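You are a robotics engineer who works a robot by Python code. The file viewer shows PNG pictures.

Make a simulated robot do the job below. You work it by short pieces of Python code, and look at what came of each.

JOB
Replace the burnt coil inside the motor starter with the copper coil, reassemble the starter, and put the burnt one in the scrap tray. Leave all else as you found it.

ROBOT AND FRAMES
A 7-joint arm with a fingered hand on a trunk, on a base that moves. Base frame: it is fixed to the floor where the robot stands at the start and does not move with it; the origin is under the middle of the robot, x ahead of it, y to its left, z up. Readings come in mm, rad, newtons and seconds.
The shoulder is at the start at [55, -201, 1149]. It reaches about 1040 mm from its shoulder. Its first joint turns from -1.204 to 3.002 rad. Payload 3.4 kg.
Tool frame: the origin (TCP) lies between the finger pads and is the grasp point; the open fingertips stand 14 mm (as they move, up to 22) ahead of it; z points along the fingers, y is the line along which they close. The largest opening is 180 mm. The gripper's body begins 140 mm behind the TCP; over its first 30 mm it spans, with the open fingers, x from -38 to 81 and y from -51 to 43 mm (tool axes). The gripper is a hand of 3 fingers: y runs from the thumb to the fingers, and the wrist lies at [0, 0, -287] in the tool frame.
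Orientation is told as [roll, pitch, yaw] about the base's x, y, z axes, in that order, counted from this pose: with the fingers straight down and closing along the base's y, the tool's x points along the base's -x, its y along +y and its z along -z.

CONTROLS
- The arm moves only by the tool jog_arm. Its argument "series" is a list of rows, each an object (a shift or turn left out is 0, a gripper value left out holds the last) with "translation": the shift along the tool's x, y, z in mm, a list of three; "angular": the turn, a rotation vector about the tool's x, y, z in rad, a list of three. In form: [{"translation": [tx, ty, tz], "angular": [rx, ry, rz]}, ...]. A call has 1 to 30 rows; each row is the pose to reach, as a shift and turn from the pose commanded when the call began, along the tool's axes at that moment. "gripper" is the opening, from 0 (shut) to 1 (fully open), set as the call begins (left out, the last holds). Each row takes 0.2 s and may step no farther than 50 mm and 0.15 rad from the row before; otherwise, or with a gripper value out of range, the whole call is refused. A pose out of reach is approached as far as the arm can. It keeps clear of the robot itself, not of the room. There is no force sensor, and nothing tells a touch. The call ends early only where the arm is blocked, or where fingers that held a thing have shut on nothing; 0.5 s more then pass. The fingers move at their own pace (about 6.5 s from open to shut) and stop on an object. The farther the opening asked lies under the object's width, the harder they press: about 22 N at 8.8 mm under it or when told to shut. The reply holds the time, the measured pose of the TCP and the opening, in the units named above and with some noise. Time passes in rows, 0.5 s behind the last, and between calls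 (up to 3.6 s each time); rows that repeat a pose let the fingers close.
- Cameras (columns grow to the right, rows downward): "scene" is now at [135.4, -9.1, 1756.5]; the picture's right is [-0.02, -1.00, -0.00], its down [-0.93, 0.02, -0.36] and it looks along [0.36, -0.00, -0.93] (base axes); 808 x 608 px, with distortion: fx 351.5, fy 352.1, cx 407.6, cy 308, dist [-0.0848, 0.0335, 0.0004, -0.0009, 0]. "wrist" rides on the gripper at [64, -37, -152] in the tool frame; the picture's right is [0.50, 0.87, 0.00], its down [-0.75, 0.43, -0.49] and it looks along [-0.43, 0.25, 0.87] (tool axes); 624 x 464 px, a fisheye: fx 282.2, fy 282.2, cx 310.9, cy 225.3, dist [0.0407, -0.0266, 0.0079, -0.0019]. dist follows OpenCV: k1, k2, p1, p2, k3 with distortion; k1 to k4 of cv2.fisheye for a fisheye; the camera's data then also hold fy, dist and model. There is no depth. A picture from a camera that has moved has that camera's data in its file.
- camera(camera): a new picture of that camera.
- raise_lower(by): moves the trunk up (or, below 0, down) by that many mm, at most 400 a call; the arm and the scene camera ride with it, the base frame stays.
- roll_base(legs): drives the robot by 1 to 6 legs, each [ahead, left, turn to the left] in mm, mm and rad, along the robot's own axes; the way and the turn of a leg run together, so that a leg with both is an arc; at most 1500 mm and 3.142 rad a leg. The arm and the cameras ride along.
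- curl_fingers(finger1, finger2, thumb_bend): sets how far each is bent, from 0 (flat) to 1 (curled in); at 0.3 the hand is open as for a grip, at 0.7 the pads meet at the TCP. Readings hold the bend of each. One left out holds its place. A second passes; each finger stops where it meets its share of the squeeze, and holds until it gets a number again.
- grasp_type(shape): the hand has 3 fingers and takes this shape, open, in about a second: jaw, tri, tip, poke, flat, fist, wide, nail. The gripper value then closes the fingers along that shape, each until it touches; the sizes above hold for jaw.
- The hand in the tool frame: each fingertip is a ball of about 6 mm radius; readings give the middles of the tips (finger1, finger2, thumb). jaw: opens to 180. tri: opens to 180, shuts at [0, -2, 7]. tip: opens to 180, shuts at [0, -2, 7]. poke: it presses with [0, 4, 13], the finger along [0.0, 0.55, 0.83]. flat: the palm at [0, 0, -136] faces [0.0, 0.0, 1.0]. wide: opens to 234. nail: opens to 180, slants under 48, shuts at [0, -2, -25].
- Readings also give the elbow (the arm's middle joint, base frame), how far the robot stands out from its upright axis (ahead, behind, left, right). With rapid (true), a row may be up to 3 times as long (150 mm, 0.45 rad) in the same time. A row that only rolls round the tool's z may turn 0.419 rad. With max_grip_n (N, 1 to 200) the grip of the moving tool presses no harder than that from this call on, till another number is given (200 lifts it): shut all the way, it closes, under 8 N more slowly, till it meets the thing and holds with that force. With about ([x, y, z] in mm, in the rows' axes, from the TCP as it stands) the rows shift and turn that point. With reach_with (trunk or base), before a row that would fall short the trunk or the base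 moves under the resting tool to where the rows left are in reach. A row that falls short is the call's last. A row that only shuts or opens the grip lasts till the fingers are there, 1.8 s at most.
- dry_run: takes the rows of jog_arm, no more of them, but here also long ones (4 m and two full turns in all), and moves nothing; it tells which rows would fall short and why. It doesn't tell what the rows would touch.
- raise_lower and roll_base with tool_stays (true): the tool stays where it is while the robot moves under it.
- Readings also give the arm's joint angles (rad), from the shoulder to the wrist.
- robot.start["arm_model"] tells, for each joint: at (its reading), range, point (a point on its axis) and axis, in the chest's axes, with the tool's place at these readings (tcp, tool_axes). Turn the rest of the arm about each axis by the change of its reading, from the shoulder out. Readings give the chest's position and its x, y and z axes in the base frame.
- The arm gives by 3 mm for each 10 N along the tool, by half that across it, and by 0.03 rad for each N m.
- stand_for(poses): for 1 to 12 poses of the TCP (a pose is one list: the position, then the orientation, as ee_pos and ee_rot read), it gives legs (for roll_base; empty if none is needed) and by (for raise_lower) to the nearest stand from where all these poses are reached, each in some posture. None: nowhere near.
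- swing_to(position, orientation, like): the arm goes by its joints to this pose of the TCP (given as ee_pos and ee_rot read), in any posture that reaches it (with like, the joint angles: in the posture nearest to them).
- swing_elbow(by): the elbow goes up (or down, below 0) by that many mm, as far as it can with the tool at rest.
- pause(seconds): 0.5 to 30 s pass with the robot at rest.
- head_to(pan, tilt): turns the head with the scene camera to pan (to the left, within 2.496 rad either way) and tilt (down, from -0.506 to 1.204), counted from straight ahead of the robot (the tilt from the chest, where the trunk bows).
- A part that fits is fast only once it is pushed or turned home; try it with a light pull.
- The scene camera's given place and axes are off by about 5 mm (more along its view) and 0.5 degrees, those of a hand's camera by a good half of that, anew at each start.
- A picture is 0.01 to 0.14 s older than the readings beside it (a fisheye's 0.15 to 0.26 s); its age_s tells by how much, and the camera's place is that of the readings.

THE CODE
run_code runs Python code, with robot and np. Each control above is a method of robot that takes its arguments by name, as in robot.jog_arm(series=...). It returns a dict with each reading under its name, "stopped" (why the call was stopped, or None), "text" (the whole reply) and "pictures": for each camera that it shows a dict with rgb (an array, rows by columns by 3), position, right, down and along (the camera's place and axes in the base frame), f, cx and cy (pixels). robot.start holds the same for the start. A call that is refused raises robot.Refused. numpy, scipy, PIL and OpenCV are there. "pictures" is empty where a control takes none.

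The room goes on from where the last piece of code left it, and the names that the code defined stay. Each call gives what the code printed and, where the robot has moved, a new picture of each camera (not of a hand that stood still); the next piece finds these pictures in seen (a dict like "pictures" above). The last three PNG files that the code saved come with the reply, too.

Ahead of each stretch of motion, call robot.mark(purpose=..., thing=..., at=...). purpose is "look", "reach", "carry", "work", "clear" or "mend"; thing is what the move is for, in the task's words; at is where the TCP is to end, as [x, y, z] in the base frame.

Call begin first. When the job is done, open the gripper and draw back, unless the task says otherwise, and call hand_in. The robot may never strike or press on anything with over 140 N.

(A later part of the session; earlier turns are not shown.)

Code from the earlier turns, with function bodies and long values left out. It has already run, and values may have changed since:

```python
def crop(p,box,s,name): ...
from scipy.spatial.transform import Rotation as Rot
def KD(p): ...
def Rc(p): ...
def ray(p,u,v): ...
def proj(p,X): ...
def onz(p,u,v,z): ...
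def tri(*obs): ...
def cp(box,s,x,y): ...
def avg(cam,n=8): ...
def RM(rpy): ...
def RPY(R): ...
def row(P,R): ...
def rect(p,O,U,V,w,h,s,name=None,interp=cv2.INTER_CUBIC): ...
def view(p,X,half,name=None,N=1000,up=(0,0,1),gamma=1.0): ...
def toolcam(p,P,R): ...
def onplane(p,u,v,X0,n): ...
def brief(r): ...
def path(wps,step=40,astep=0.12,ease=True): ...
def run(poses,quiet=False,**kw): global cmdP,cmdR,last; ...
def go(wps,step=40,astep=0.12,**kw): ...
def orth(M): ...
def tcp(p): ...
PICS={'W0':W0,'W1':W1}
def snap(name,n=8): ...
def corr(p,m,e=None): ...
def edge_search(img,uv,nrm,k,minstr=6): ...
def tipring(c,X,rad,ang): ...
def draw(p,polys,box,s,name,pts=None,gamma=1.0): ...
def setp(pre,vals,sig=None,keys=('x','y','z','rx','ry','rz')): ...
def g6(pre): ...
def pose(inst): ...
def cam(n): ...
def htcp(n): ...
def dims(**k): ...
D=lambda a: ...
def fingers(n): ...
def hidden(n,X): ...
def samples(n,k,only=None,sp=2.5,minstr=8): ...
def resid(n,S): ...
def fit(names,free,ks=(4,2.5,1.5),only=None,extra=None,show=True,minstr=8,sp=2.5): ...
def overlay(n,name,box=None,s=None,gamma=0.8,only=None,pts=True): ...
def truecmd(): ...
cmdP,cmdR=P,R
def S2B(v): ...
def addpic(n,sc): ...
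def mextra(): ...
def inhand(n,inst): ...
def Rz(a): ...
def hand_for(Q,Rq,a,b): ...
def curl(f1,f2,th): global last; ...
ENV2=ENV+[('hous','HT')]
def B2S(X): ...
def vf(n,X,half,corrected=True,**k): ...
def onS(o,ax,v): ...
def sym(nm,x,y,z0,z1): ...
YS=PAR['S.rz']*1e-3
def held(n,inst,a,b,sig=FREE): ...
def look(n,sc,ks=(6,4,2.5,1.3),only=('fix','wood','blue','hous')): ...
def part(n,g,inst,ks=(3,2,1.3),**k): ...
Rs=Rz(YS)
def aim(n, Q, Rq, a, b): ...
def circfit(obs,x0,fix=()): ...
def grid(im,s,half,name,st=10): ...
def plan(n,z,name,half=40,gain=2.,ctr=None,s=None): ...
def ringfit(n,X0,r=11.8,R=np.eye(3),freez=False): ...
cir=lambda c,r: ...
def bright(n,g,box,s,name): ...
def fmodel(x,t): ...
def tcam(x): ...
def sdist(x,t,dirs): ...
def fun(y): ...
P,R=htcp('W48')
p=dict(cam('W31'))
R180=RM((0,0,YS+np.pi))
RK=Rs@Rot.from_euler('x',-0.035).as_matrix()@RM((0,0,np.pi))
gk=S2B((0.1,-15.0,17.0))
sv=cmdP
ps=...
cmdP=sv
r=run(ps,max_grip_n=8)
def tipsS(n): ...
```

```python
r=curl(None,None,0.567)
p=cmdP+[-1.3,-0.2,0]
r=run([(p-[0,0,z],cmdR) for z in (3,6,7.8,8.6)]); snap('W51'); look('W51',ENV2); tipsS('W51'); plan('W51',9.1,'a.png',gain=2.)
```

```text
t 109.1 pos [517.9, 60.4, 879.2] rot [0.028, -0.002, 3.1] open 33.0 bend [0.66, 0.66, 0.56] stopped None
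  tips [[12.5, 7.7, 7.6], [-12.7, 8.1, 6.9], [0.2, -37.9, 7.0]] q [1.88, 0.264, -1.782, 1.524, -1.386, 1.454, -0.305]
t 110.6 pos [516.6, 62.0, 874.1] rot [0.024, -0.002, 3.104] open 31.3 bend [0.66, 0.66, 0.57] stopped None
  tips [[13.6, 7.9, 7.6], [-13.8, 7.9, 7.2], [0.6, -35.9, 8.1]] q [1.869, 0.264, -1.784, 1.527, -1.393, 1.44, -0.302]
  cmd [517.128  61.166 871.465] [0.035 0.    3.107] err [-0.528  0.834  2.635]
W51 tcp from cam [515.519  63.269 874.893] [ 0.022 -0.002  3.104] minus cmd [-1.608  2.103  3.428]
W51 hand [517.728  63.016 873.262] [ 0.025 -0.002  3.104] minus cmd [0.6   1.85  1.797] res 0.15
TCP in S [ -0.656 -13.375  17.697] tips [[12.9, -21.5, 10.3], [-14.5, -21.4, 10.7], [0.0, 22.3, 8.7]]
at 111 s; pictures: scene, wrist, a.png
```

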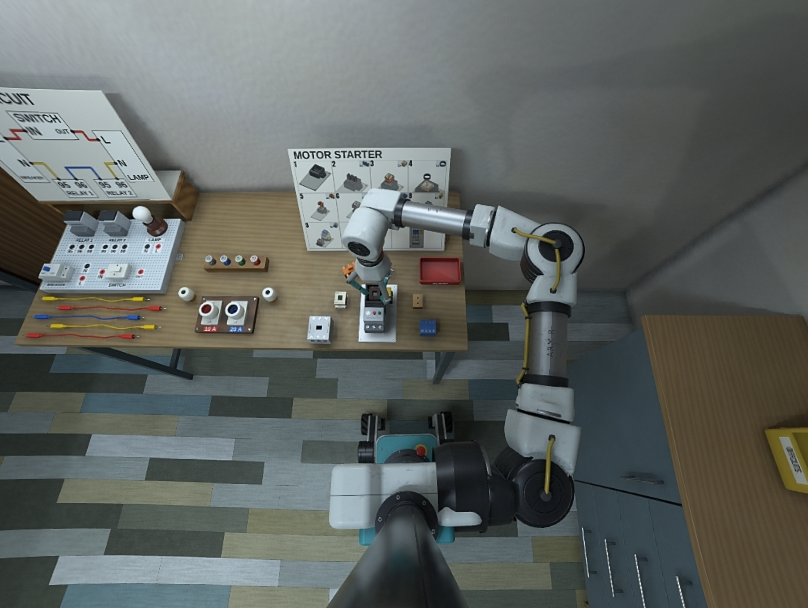

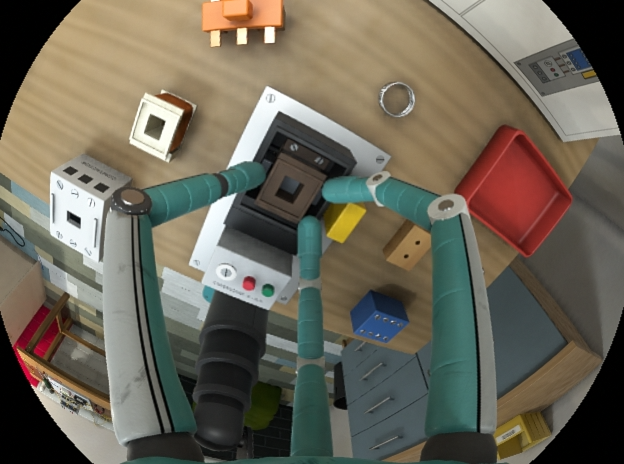

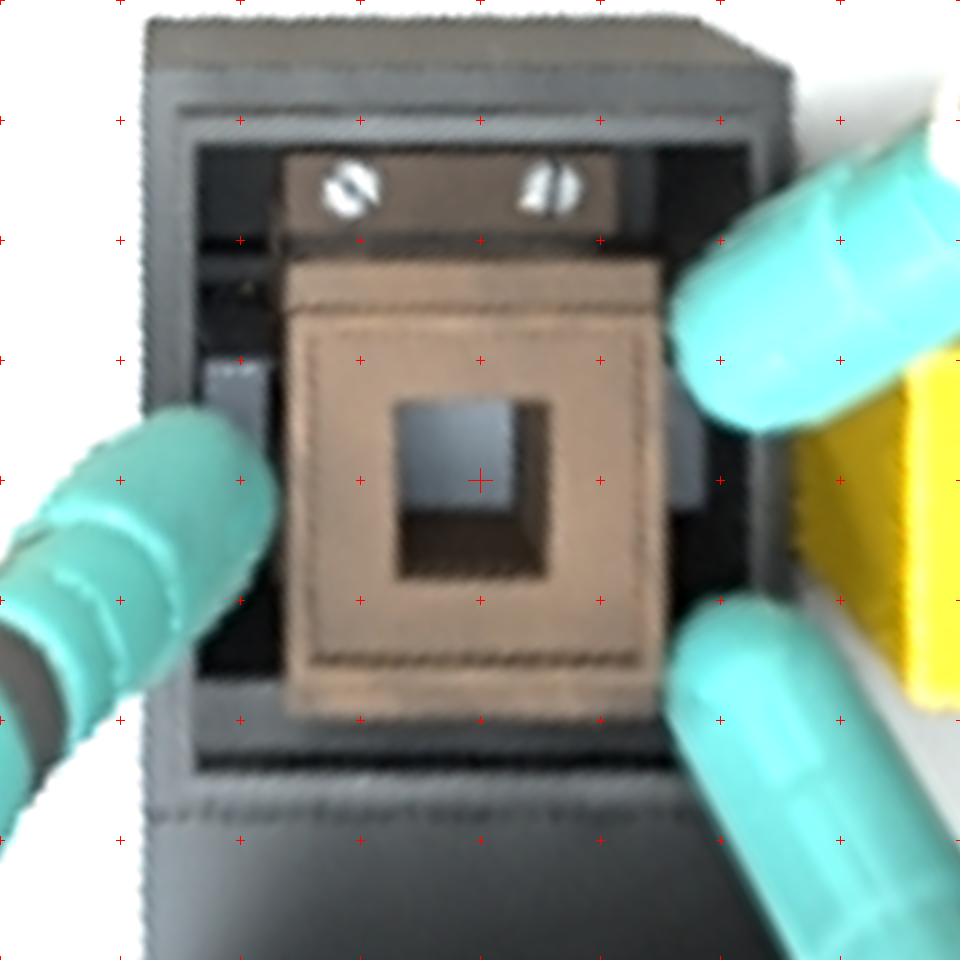

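```python
r=curl(0.68,0.68,0.63); snap('W52'); look('W52',ENV2); tipsS('W52'); plan('W52',9.1,'a.png',gain=2.)
p=cmdP.copy()
robot.mark(purpose='work',thing='burnt coil, lifted out of the motor starter',at=(p+[0,1,45]).round().tolist())
r=run([(p+[0.3,y,z],cmdR) for y,z in ((0.3,1),(0.8,2.5),(1.2,4.5),(1.2,7),(1.2,10))]); snap('W53'); look('W53',ENV2); tipsS('W53')
bright('W52',1.7,(215,110,375,260),7,'b.png'); bright('W53',1.7,(215,110,375,260),7,'c.png')
```

```text
t 111.6 pos [516.6, 61.9, 874.2] rot [0.018, -0.001, 3.101] open 27.8 bend [0.68, 0.68, 0.57] stopped None
  tips [[9.1, 5.3, 6.6], [-8.5, 5.2, 7.9], [0.6, -35.9, 8.1]] q [1.869, 0.269, -1.782, 1.531, -1.393, 1.436, -0.3]
W52 tcp from cam [515.898  62.308 874.113] [0.019 0.    3.102] minus cmd [-1.23   1.142  2.648]
W52 hand [517.606  63.389 873.65 ] [ 0.019 -0.     3.103] minus cmd [0.478 2.223 2.185] res 0.14
TCP in S [ -0.79  -13.006  18.085] tips [[8.3, -18.5, 11.6], [-9.3, -18.3, 10.3], [-0.0, 22.7, 9.3]]
t 113.3 pos [517.4, 62.2, 881.7] rot [0.028, 0.001, 3.101] open 23.7 bend [0.68, 0.68, 0.59] stopped None
  tips [[9.1, 5.3, 6.6], [-9.7, 4.7, 7.4], [-0.1, -31.9, 7.7]] q [1.88, 0.262, -1.778, 1.524, -1.386, 1.456, -0.302]
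  cmd [517.428  62.366 881.465] [0.035 0.    3.107] err [-0.028 -0.166  0.235]
W53 tcp from cam [517.763  62.758 879.788] [ 0.029 -0.001  3.103] minus cmd [ 0.336  0.392 -1.677]
W53 hand [518.486  62.248 880.087] [ 0.03  -0.001  3.103] minus cmd [ 1.058 -0.118 -1.378] res 0.14
TCP in S [  0.128 -14.117  24.522] tips [[9.2, -19.7, 18.1], [-9.6, -19.0, 17.3], [0.2, 17.5, 15.9]]
at 113 s; pictures: scene, wrist, a.png, b.png, c.png
```

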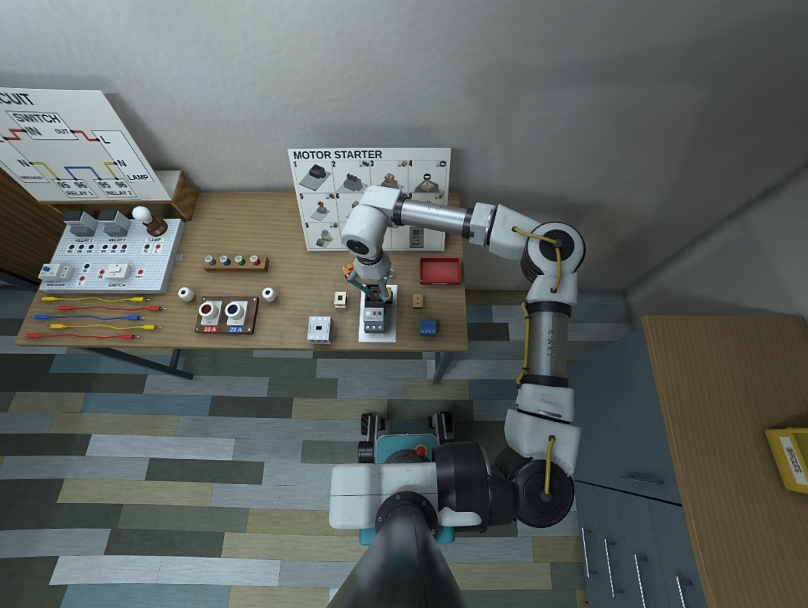

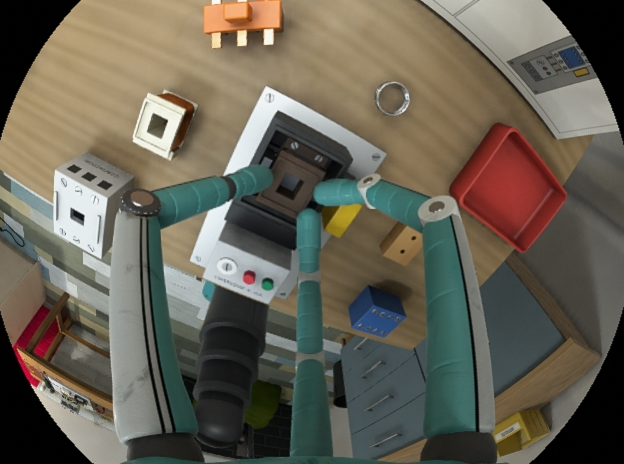

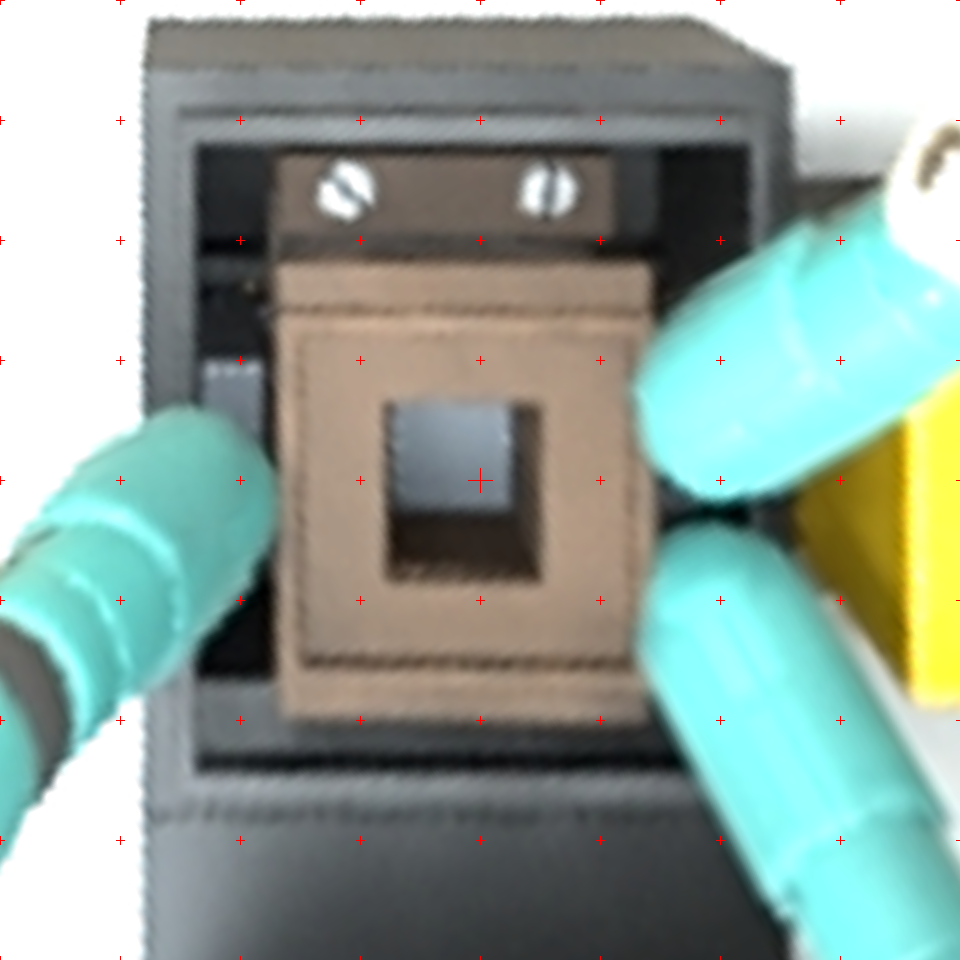

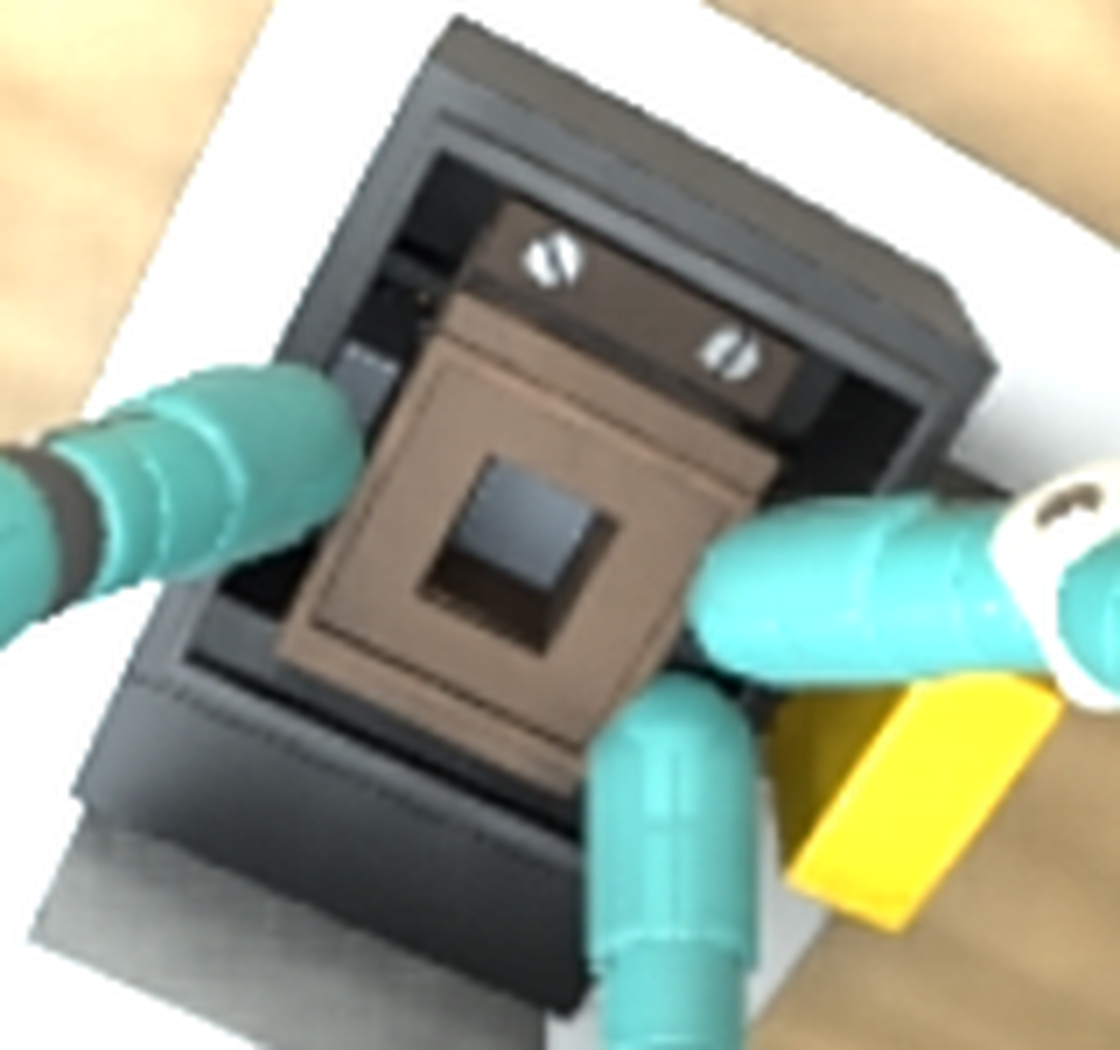

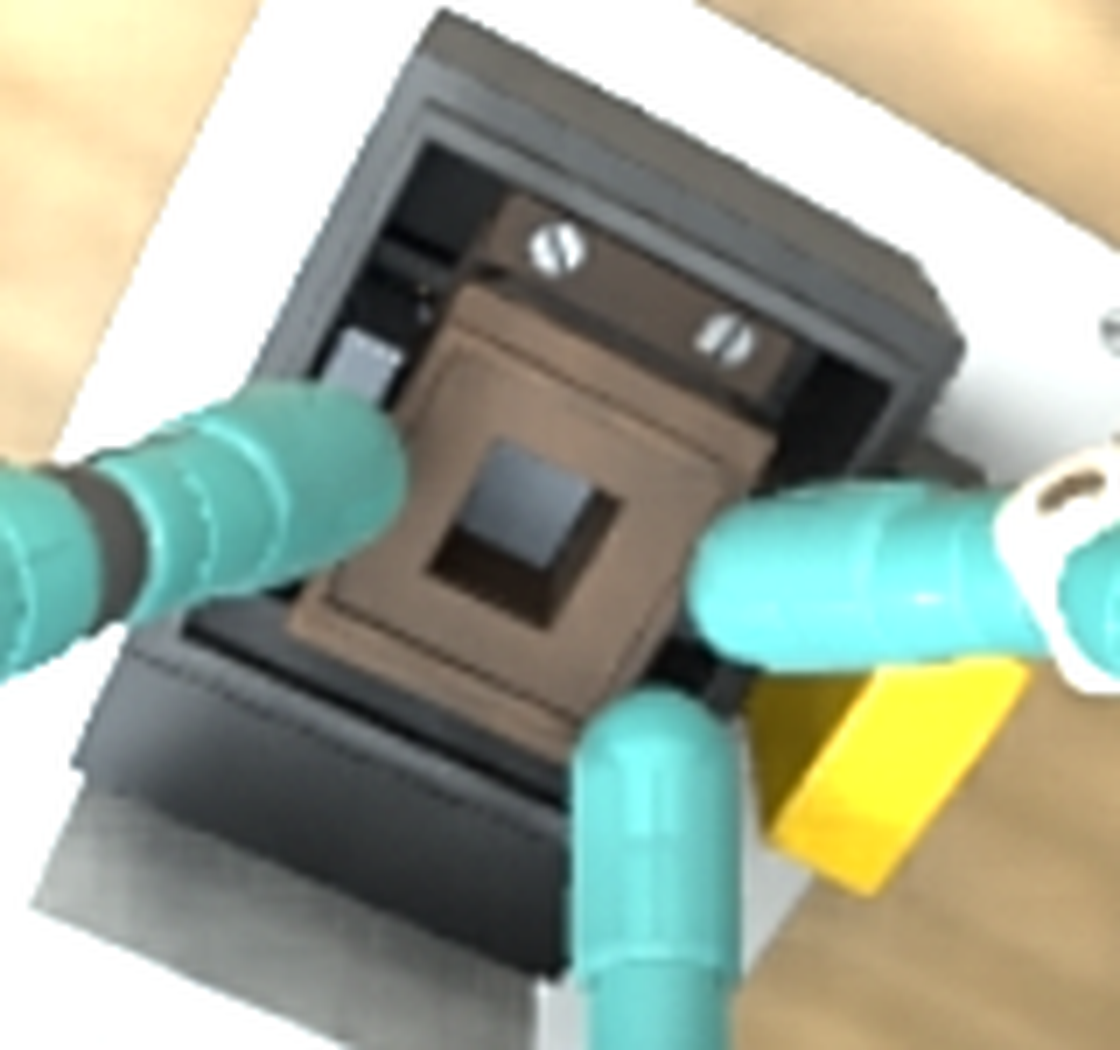

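```python
robot.mark(purpose='mend',thing='burnt coil, gripped anew without leaning on the rim',at=gk.round().tolist())
r=curl(0.667,0.667,0.57)
p=np.array([517.3,61.7,874.0])
r=run([(p+[0,0,z],cmdR) for z in (3.5,1,0)],max_grip_n=10); snap('W54'); look('W54',ENV2); tipsS('W54'); plan('W54',9.1,'a.png',gain=2.)
```

```text
t 114.4 pos [517.3, 62.4, 881.5] rot [0.028, 0.001, 3.101] open 32.8 bend [0.66, 0.66, 0.56] stopped None
  tips [[14.0, 8.0, 7.6], [-13.0, 6.7, 7.2], [0.1, -37.8, 8.5]] q [1.88, 0.262, -1.778, 1.524, -1.386, 1.456, -0.302]
t 115.6 pos [517.4, 61.0, 874.4] rot [0.029, -0.002, 3.103] open 32.7 bend [0.66, 0.66, 0.55] stopped None
  tips [[12.5, 6.8, 6.6], [-13.0, 6.7, 7.2], [-0.4, -37.8, 7.2]] q [1.871, 0.264, -1.784, 1.525, -1.395, 1.447, -0.302]
  cmd [517.3  61.7 874. ] [0.035 0.    3.107] err [ 0.1 -0.7  0.4]
W54 tcp from cam [518.184  61.928 874.592] [0.029 0.    3.102] minus cmd [0.884 0.228 0.592]
W54 hand [518.433  61.557 873.809] [ 0.028 -0.001  3.103] minus cmd [ 1.133 -0.143 -0.191] res 0.15
TCP in S [  0.099 -14.809  18.244] tips [[12.6, -21.8, 11.8], [-12.9, -21.7, 11.2], [-0.1, 22.8, 10.0]]
at 116 s; pictures: scene, wrist, a.png
```

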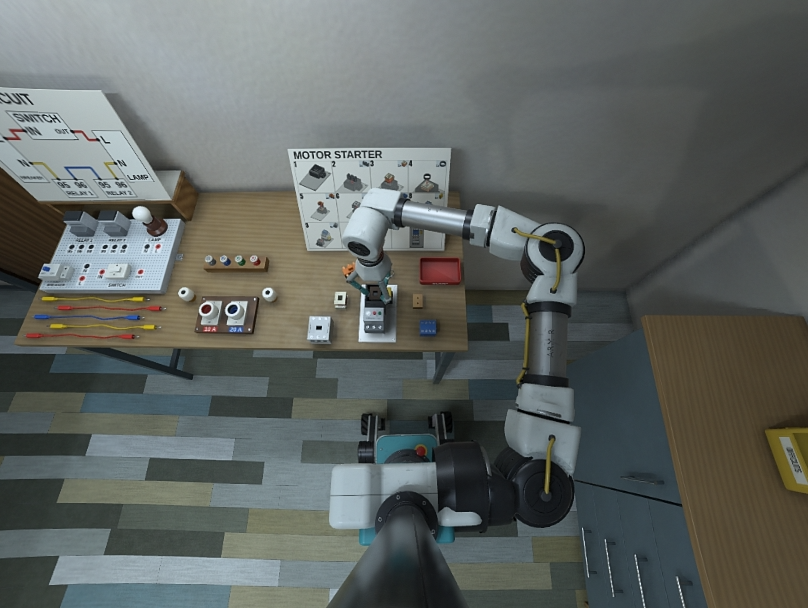

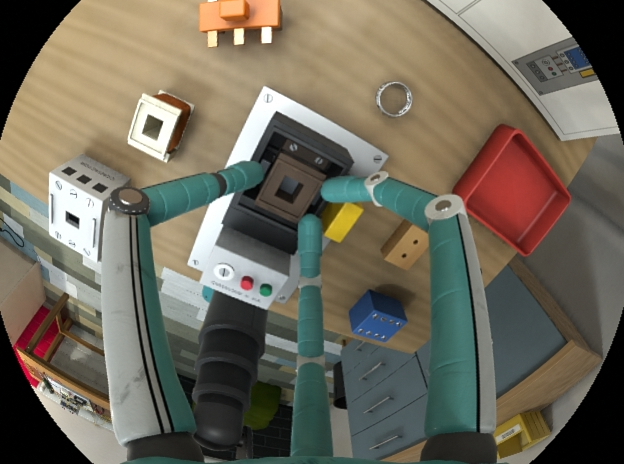

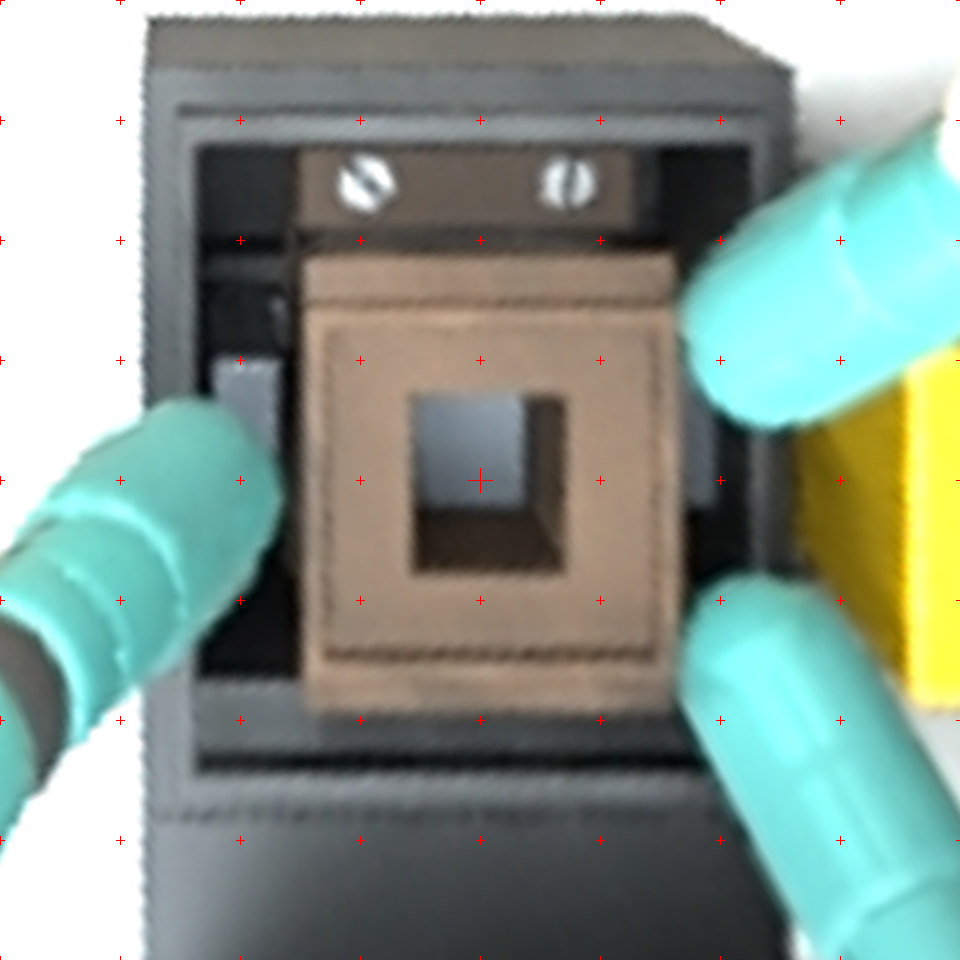

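```python
r=curl(None,None,0.64); snap('W55'); look('W55',ENV2); tipsS('W55'); plan('W55',9.1,'a.png',gain=2.)
p=cmdP.copy()
r=run([(p+[0,y,z],cmdR) for y,z in ((0.3,-1.5),(1.0,-3),(1.5,-4.5),(1.5,-4.6))]); snap('W56'); look('W56',ENV2); tipsS('W56'); plan('W56',9.1,'b.png',gain=2.)
```

```text
t 116.5 pos [517.2, 62.5, 874.2] rot [0.023, -0.002, 3.101] open 32.1 bend [0.66, 0.66, 0.57] stopped None
  tips [[14.5, 8.3, 8.4], [-13.0, 6.7, 7.2], [0.3, -37.5, 8.4]] q [1.871, 0.267, -1.78, 1.527, -1.395, 1.443, -0.302]
W55 tcp from cam [515.952  61.906 875.526] [ 0.023 -0.001  3.102] minus cmd [-1.348  0.206  1.526]
W55 hand [518.41   62.798 874.484] [ 0.023 -0.001  3.103] minus cmd [1.11  1.098 0.484] res 0.14
TCP in S [  0.034 -13.569  18.92 ] tips [[14.5, -22.1, 10.7], [-13.0, -20.4, 11.9], [0.5, 23.7, 9.7]]
t 118.0 pos [517.6, 65.0, 872.5] rot [0.016, 0.003, 3.105] open 30.0 bend [0.66, 0.66, 0.57] stopped None
  tips [[13.3, 8.3, 7.0], [-13.7, 7.3, 8.3], [0.0, -35.2, 6.4]] q [1.868, 0.264, -1.78, 1.527, -1.4, 1.436, -0.302]
  cmd [517.3  63.2 869.4] [0.035 0.    3.107] err [0.3 1.8 3.1]
W56 tcp from cam [516.754  64.551 873.877] [0.017 0.004 3.105] minus cmd [-0.546  1.351  4.477]
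W56 hand [518.425  65.119 873.272] [0.018 0.004 3.106] minus cmd [1.125 1.919 3.872] res 0.14
TCP in S [ -0.031 -11.249  17.707] tips [[13.3, -19.7, 10.9], [-13.7, -18.7, 9.5], [0.0, 23.8, 10.7]]
at 118 s; pictures: scene, wrist, a.png, b.png
```

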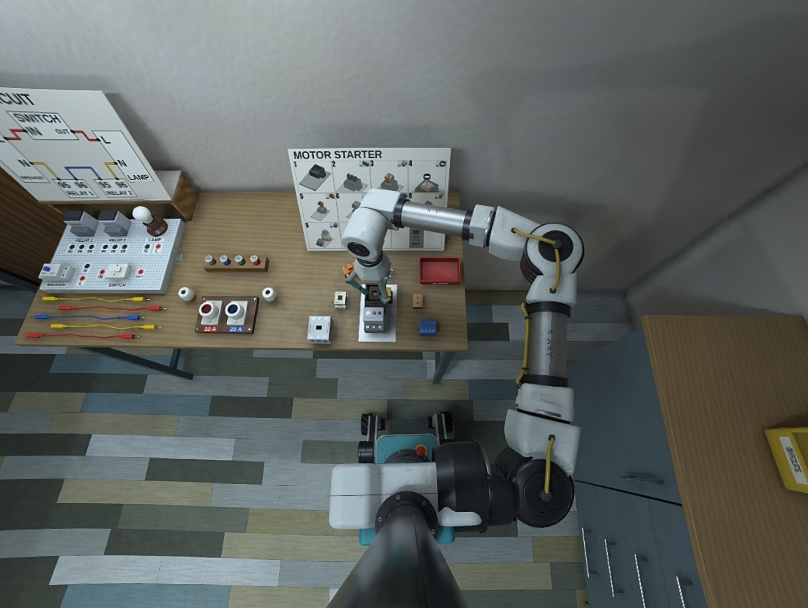

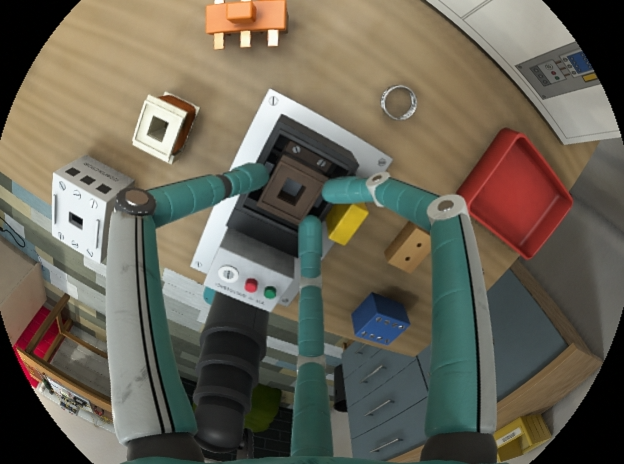

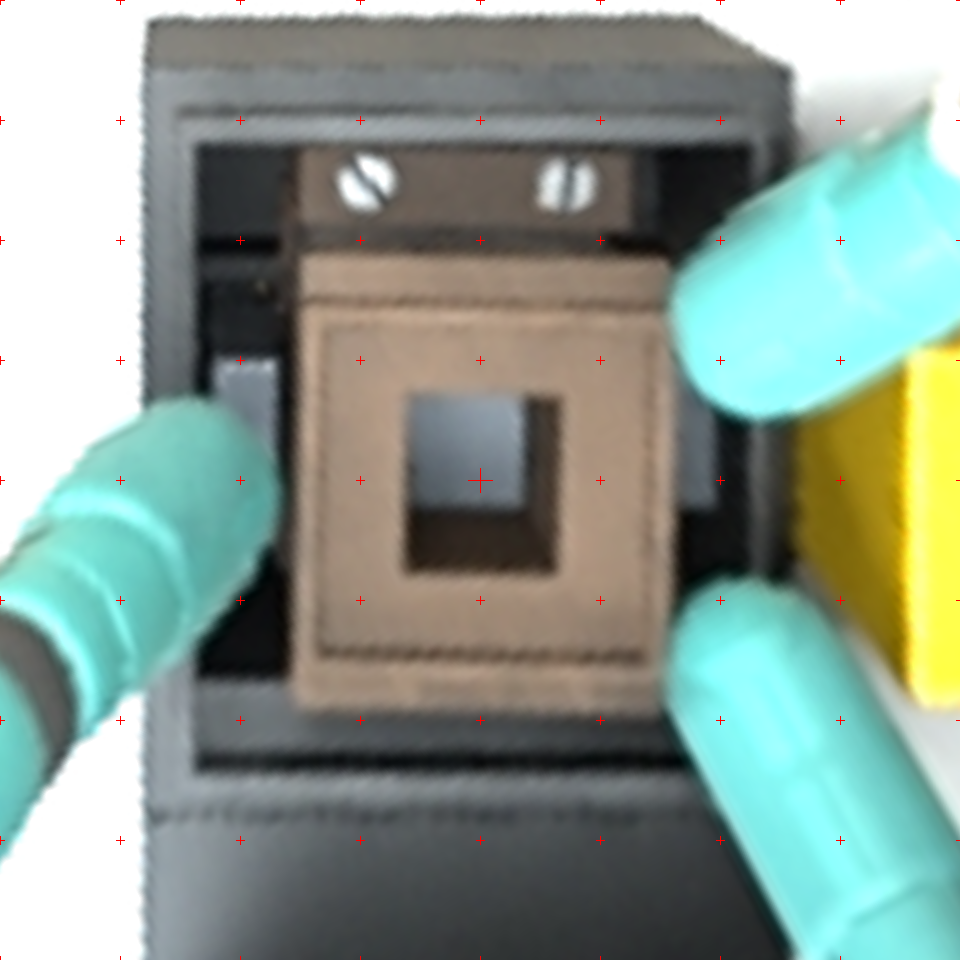

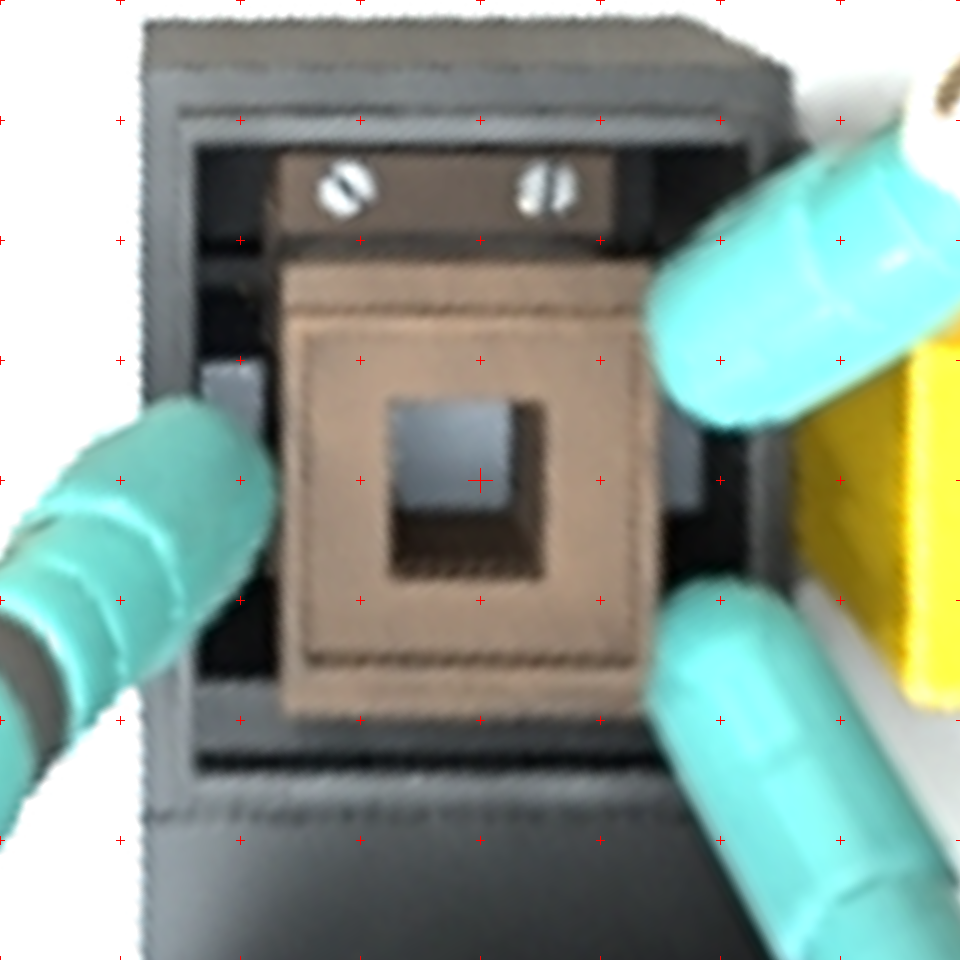

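```python
r=run([(np.array([517.2,y,z]),cmdR) for y,z in ((63,871.8),(62,873.0),(61,873.2),(60.3,873.1),(60.3,872.8))]); snap('W57'); look('W57',ENV2); tipsS('W57'); plan('W57',9.1,'a.png',gain=2.)
```

```text
t 119.7 pos [518.1, 61.3, 875.9] rot [0.026, 0.001, 3.109] open 32.8 bend [0.66, 0.66, 0.57] stopped None
  tips [[14.0, 7.8, 7.4], [-13.1, 8.2, 6.6], [0.6, -37.7, 8.1]] q [1.871, 0.265, -1.78, 1.527, -1.396, 1.447, -0.305]
  cmd [517.2  60.3 872.8] [0.035 0.    3.107] err [0.9 1.  3.1]
W57 tcp from cam [516.841  62.731 874.785] [0.025 0.001 3.107] minus cmd [-0.359  2.431  1.985]
W57 hand [518.5    62.449 874.229] [0.027 0.002 3.109] minus cmd [1.3   2.149 1.429] res 0.13
TCP in S [  0.135 -13.915  18.665] tips [[14.2, -21.9, 11.5], [-12.9, -22.3, 12.3], [0.7, 23.6, 9.6]]
at 120 s; pictures: scene, wrist, a.png
```

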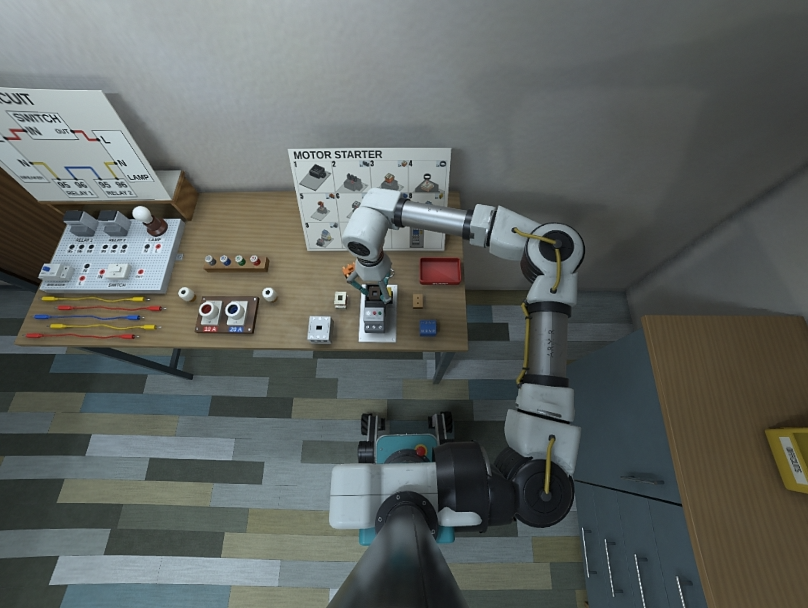

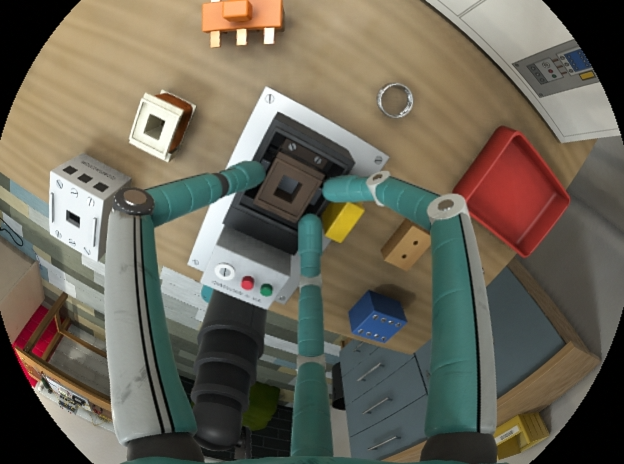

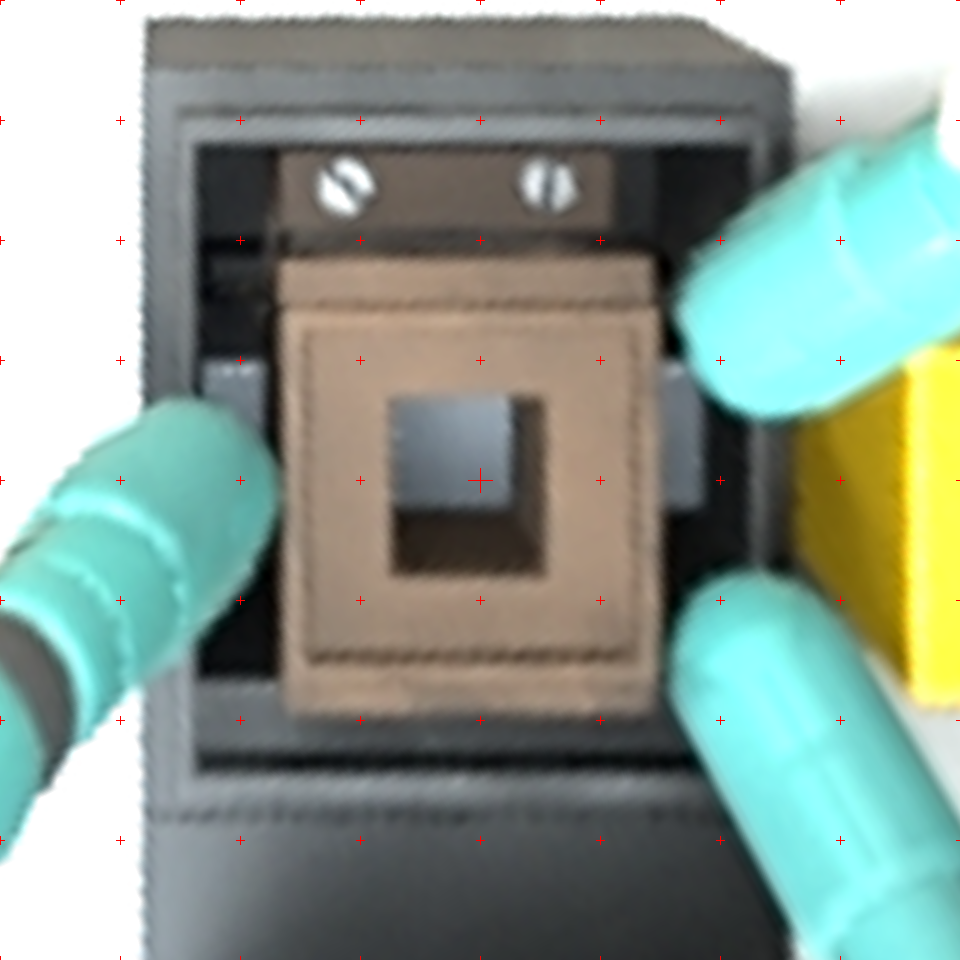

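```python
r=curl(None,None,0.56)
RK=Rs@Rot.from_euler('x',-0.008).as_matrix()@RM((0,0,np.pi))
r=run([(np.array([517.0,61.8,873.9]),RK),(np.array([517.0,62.3,874.0]),RK),(np.array([517.0,62.3,874.0]),RK)],max_grip_n=4); snap('W58'); look('W58',ENV2); tipsS('W58'); plan('W58',9.1,'a.png',gain=2.)
```

```text
t 121.1 pos [518.8, 61.0, 874.4] rot [0.029, 0.001, 3.109] open 33.3 bend [0.66, 0.66, 0.56] stopped None
  tips [[14.0, 7.8, 7.4], [-12.1, 7.3, 7.6], [0.6, -39.2, 7.4]] q [1.869, 0.265, -1.782, 1.529, -1.398, 1.447, -0.307]
t 122.3 pos [516.7, 62.8, 874.7] rot [0.008, -0.001, 3.109] open 32.7 bend [0.66, 0.66, 0.57] stopped None
  tips [[14.0, 7.8, 7.4], [-12.1, 7.3, 7.6], [0.4, -38.9, 7.5]] q [1.866, 0.278, -1.775, 1.541, -1.4, 1.433, -0.304]
  cmd [517.   62.3 874. ] [0.008 0.    3.107] err [-0.3  0.5  0.7]
W58 tcp from cam [515.475  61.389 874.098] [0.008 0.002 3.108] minus cmd [-1.525 -0.911  0.098]
W58 hand [517.904  62.495 873.829] [0.007 0.001 3.108] minus cmd [ 0.904  0.195 -0.171] res 0.13
TCP in S [ -0.462 -13.89   18.264] tips [[13.6, -21.7, 10.9], [-12.5, -21.3, 10.7], [-0.1, 25.0, 10.5]]
at 122 s; pictures: scene, wrist, a.png
```

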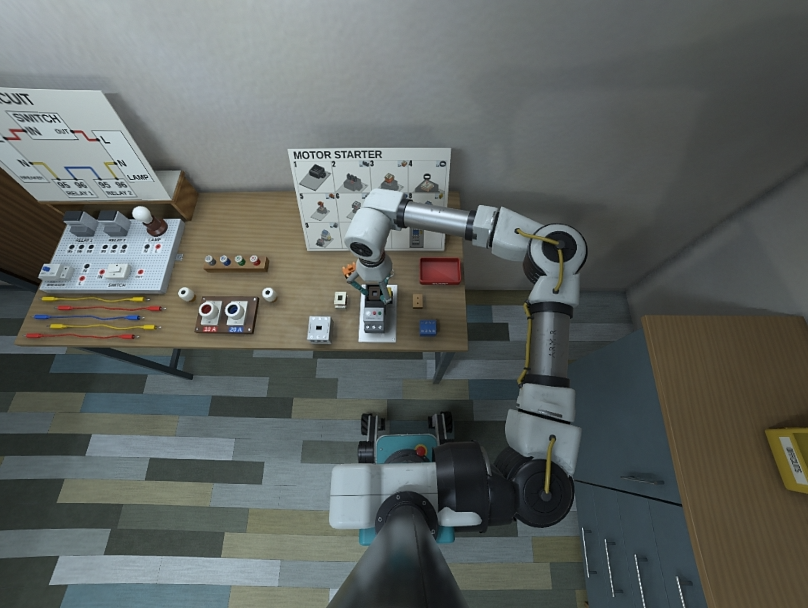

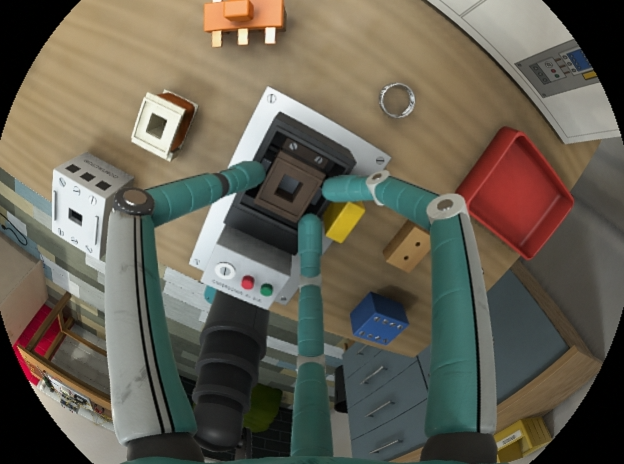

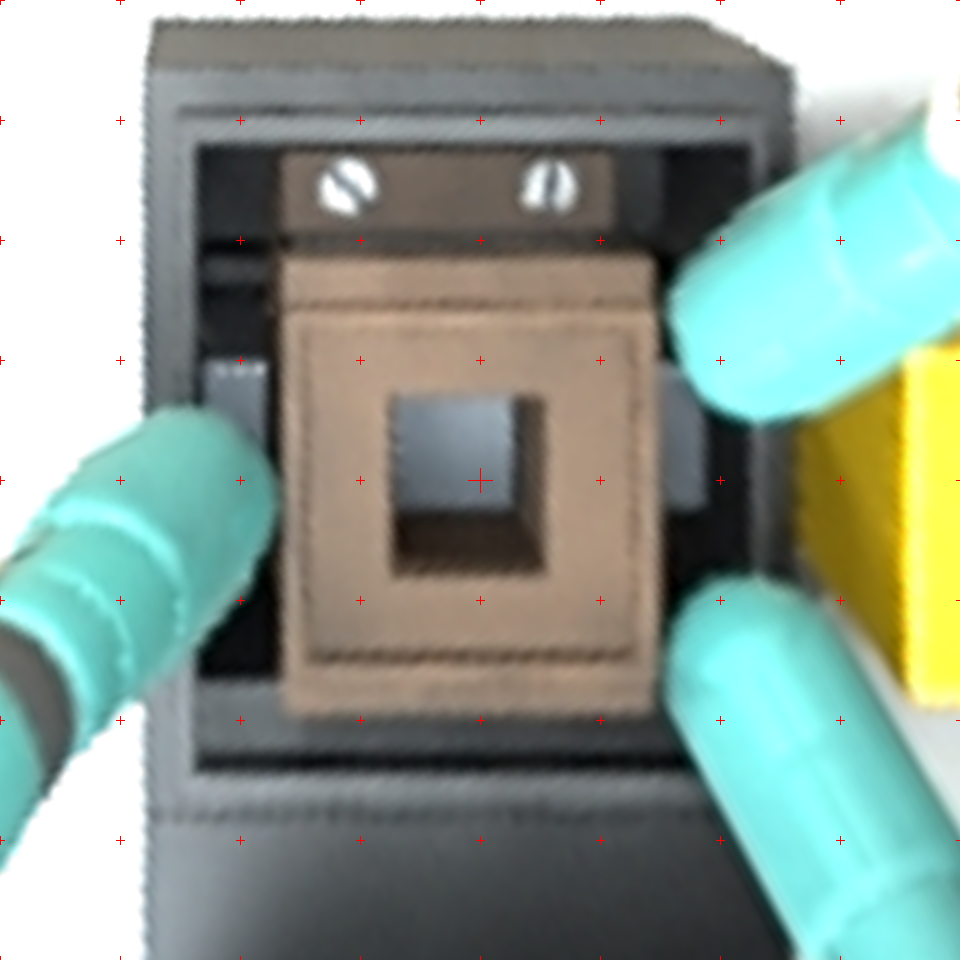

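```python
r=curl(0.675,0.675,0.60); snap('W59'); look('W59',ENV2); tipsS('W59'); plan('W59',9.1,'a.png',gain=2.)
```

```text
t 123.2 pos [517.3, 63.7, 872.8] rot [0.003, 0.001, 3.107] open 29.0 bend [0.67, 0.67, 0.57] stopped None
  tips [[11.0, 7.7, 7.3], [-12.6, 7.1, 7.3], [0.7, -35.5, 7.8]] q [1.864, 0.281, -1.773, 1.543, -1.398, 1.428, -0.305]
W59 tcp from cam [516.288  62.643 875.023] [0.001 0.002 3.107] minus cmd [-0.712  0.343  1.023]
W59 hand [517.962  63.334 873.782] [0.003 0.002 3.108] minus cmd [ 0.962  1.034 -0.218] res 0.14
TCP in S [ -0.433 -13.049  18.218] tips [[10.6, -20.8, 11.0], [-13.0, -20.2, 10.9], [0.3, 22.4, 10.3]]
at 123 s; pictures: scene, wrist, a.png
```

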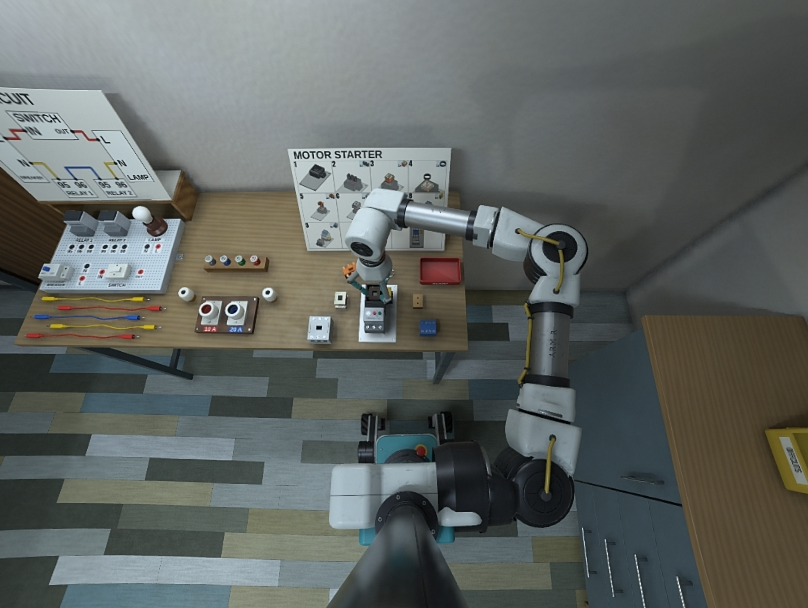

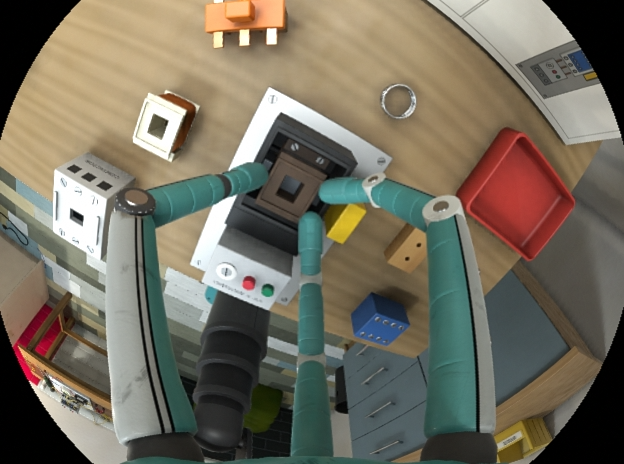

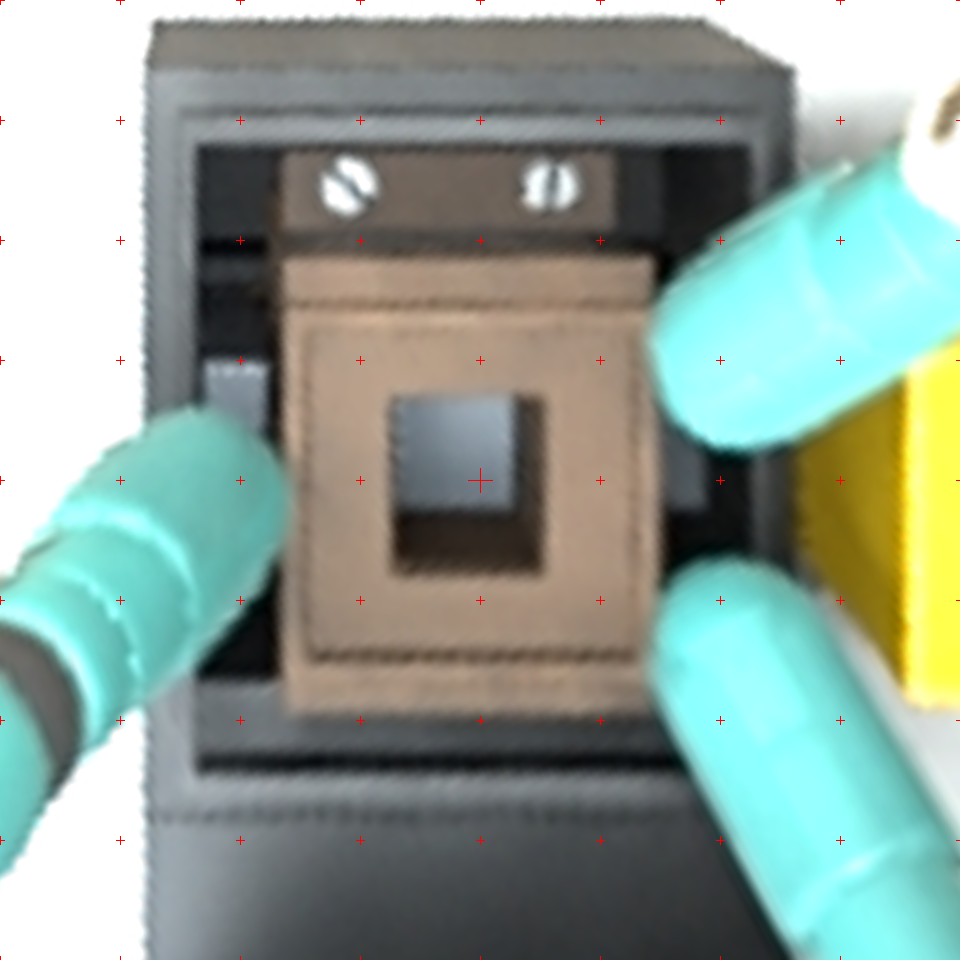

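```python
r=run([(cmdP+[0,-0.9,0.5],cmdR)]*2,max_grip_n=5,quiet=True)
r=curl(0.683,0.683,0.62); snap('W60'); look('W60',ENV2); tipsS('W60'); plan('W60',9.1,'a.png',gain=2.)
```

```text
t 125.0 pos [517.0, 63.1, 875.5] rot [0.005, -0.001, 3.107] open 26.9 bend [0.67, 0.67, 0.59] stopped None
  tips [[11.0, 6.8, 7.9], [-10.3, 6.0, 8.3], [-0.4, -33.8, 8.7]] q [1.864, 0.283, -1.775, 1.543, -1.398, 1.431, -0.305]
W60 tcp from cam [516.166  63.461 875.33 ] [0.004 0.    3.108] minus cmd [-0.834  2.061  0.83 ]
W60 hand [517.808  62.275 873.938] [0.005 0.    3.108] minus cmd [ 0.808  0.875 -0.562] res 0.13
TCP in S [ -0.551 -14.113  18.373] tips [[10.5, -20.9, 10.5], [-10.8, -20.2, 10.1], [-1.0, 19.6, 9.5]]
at 125 s; pictures: scene, wrist, a.png
```

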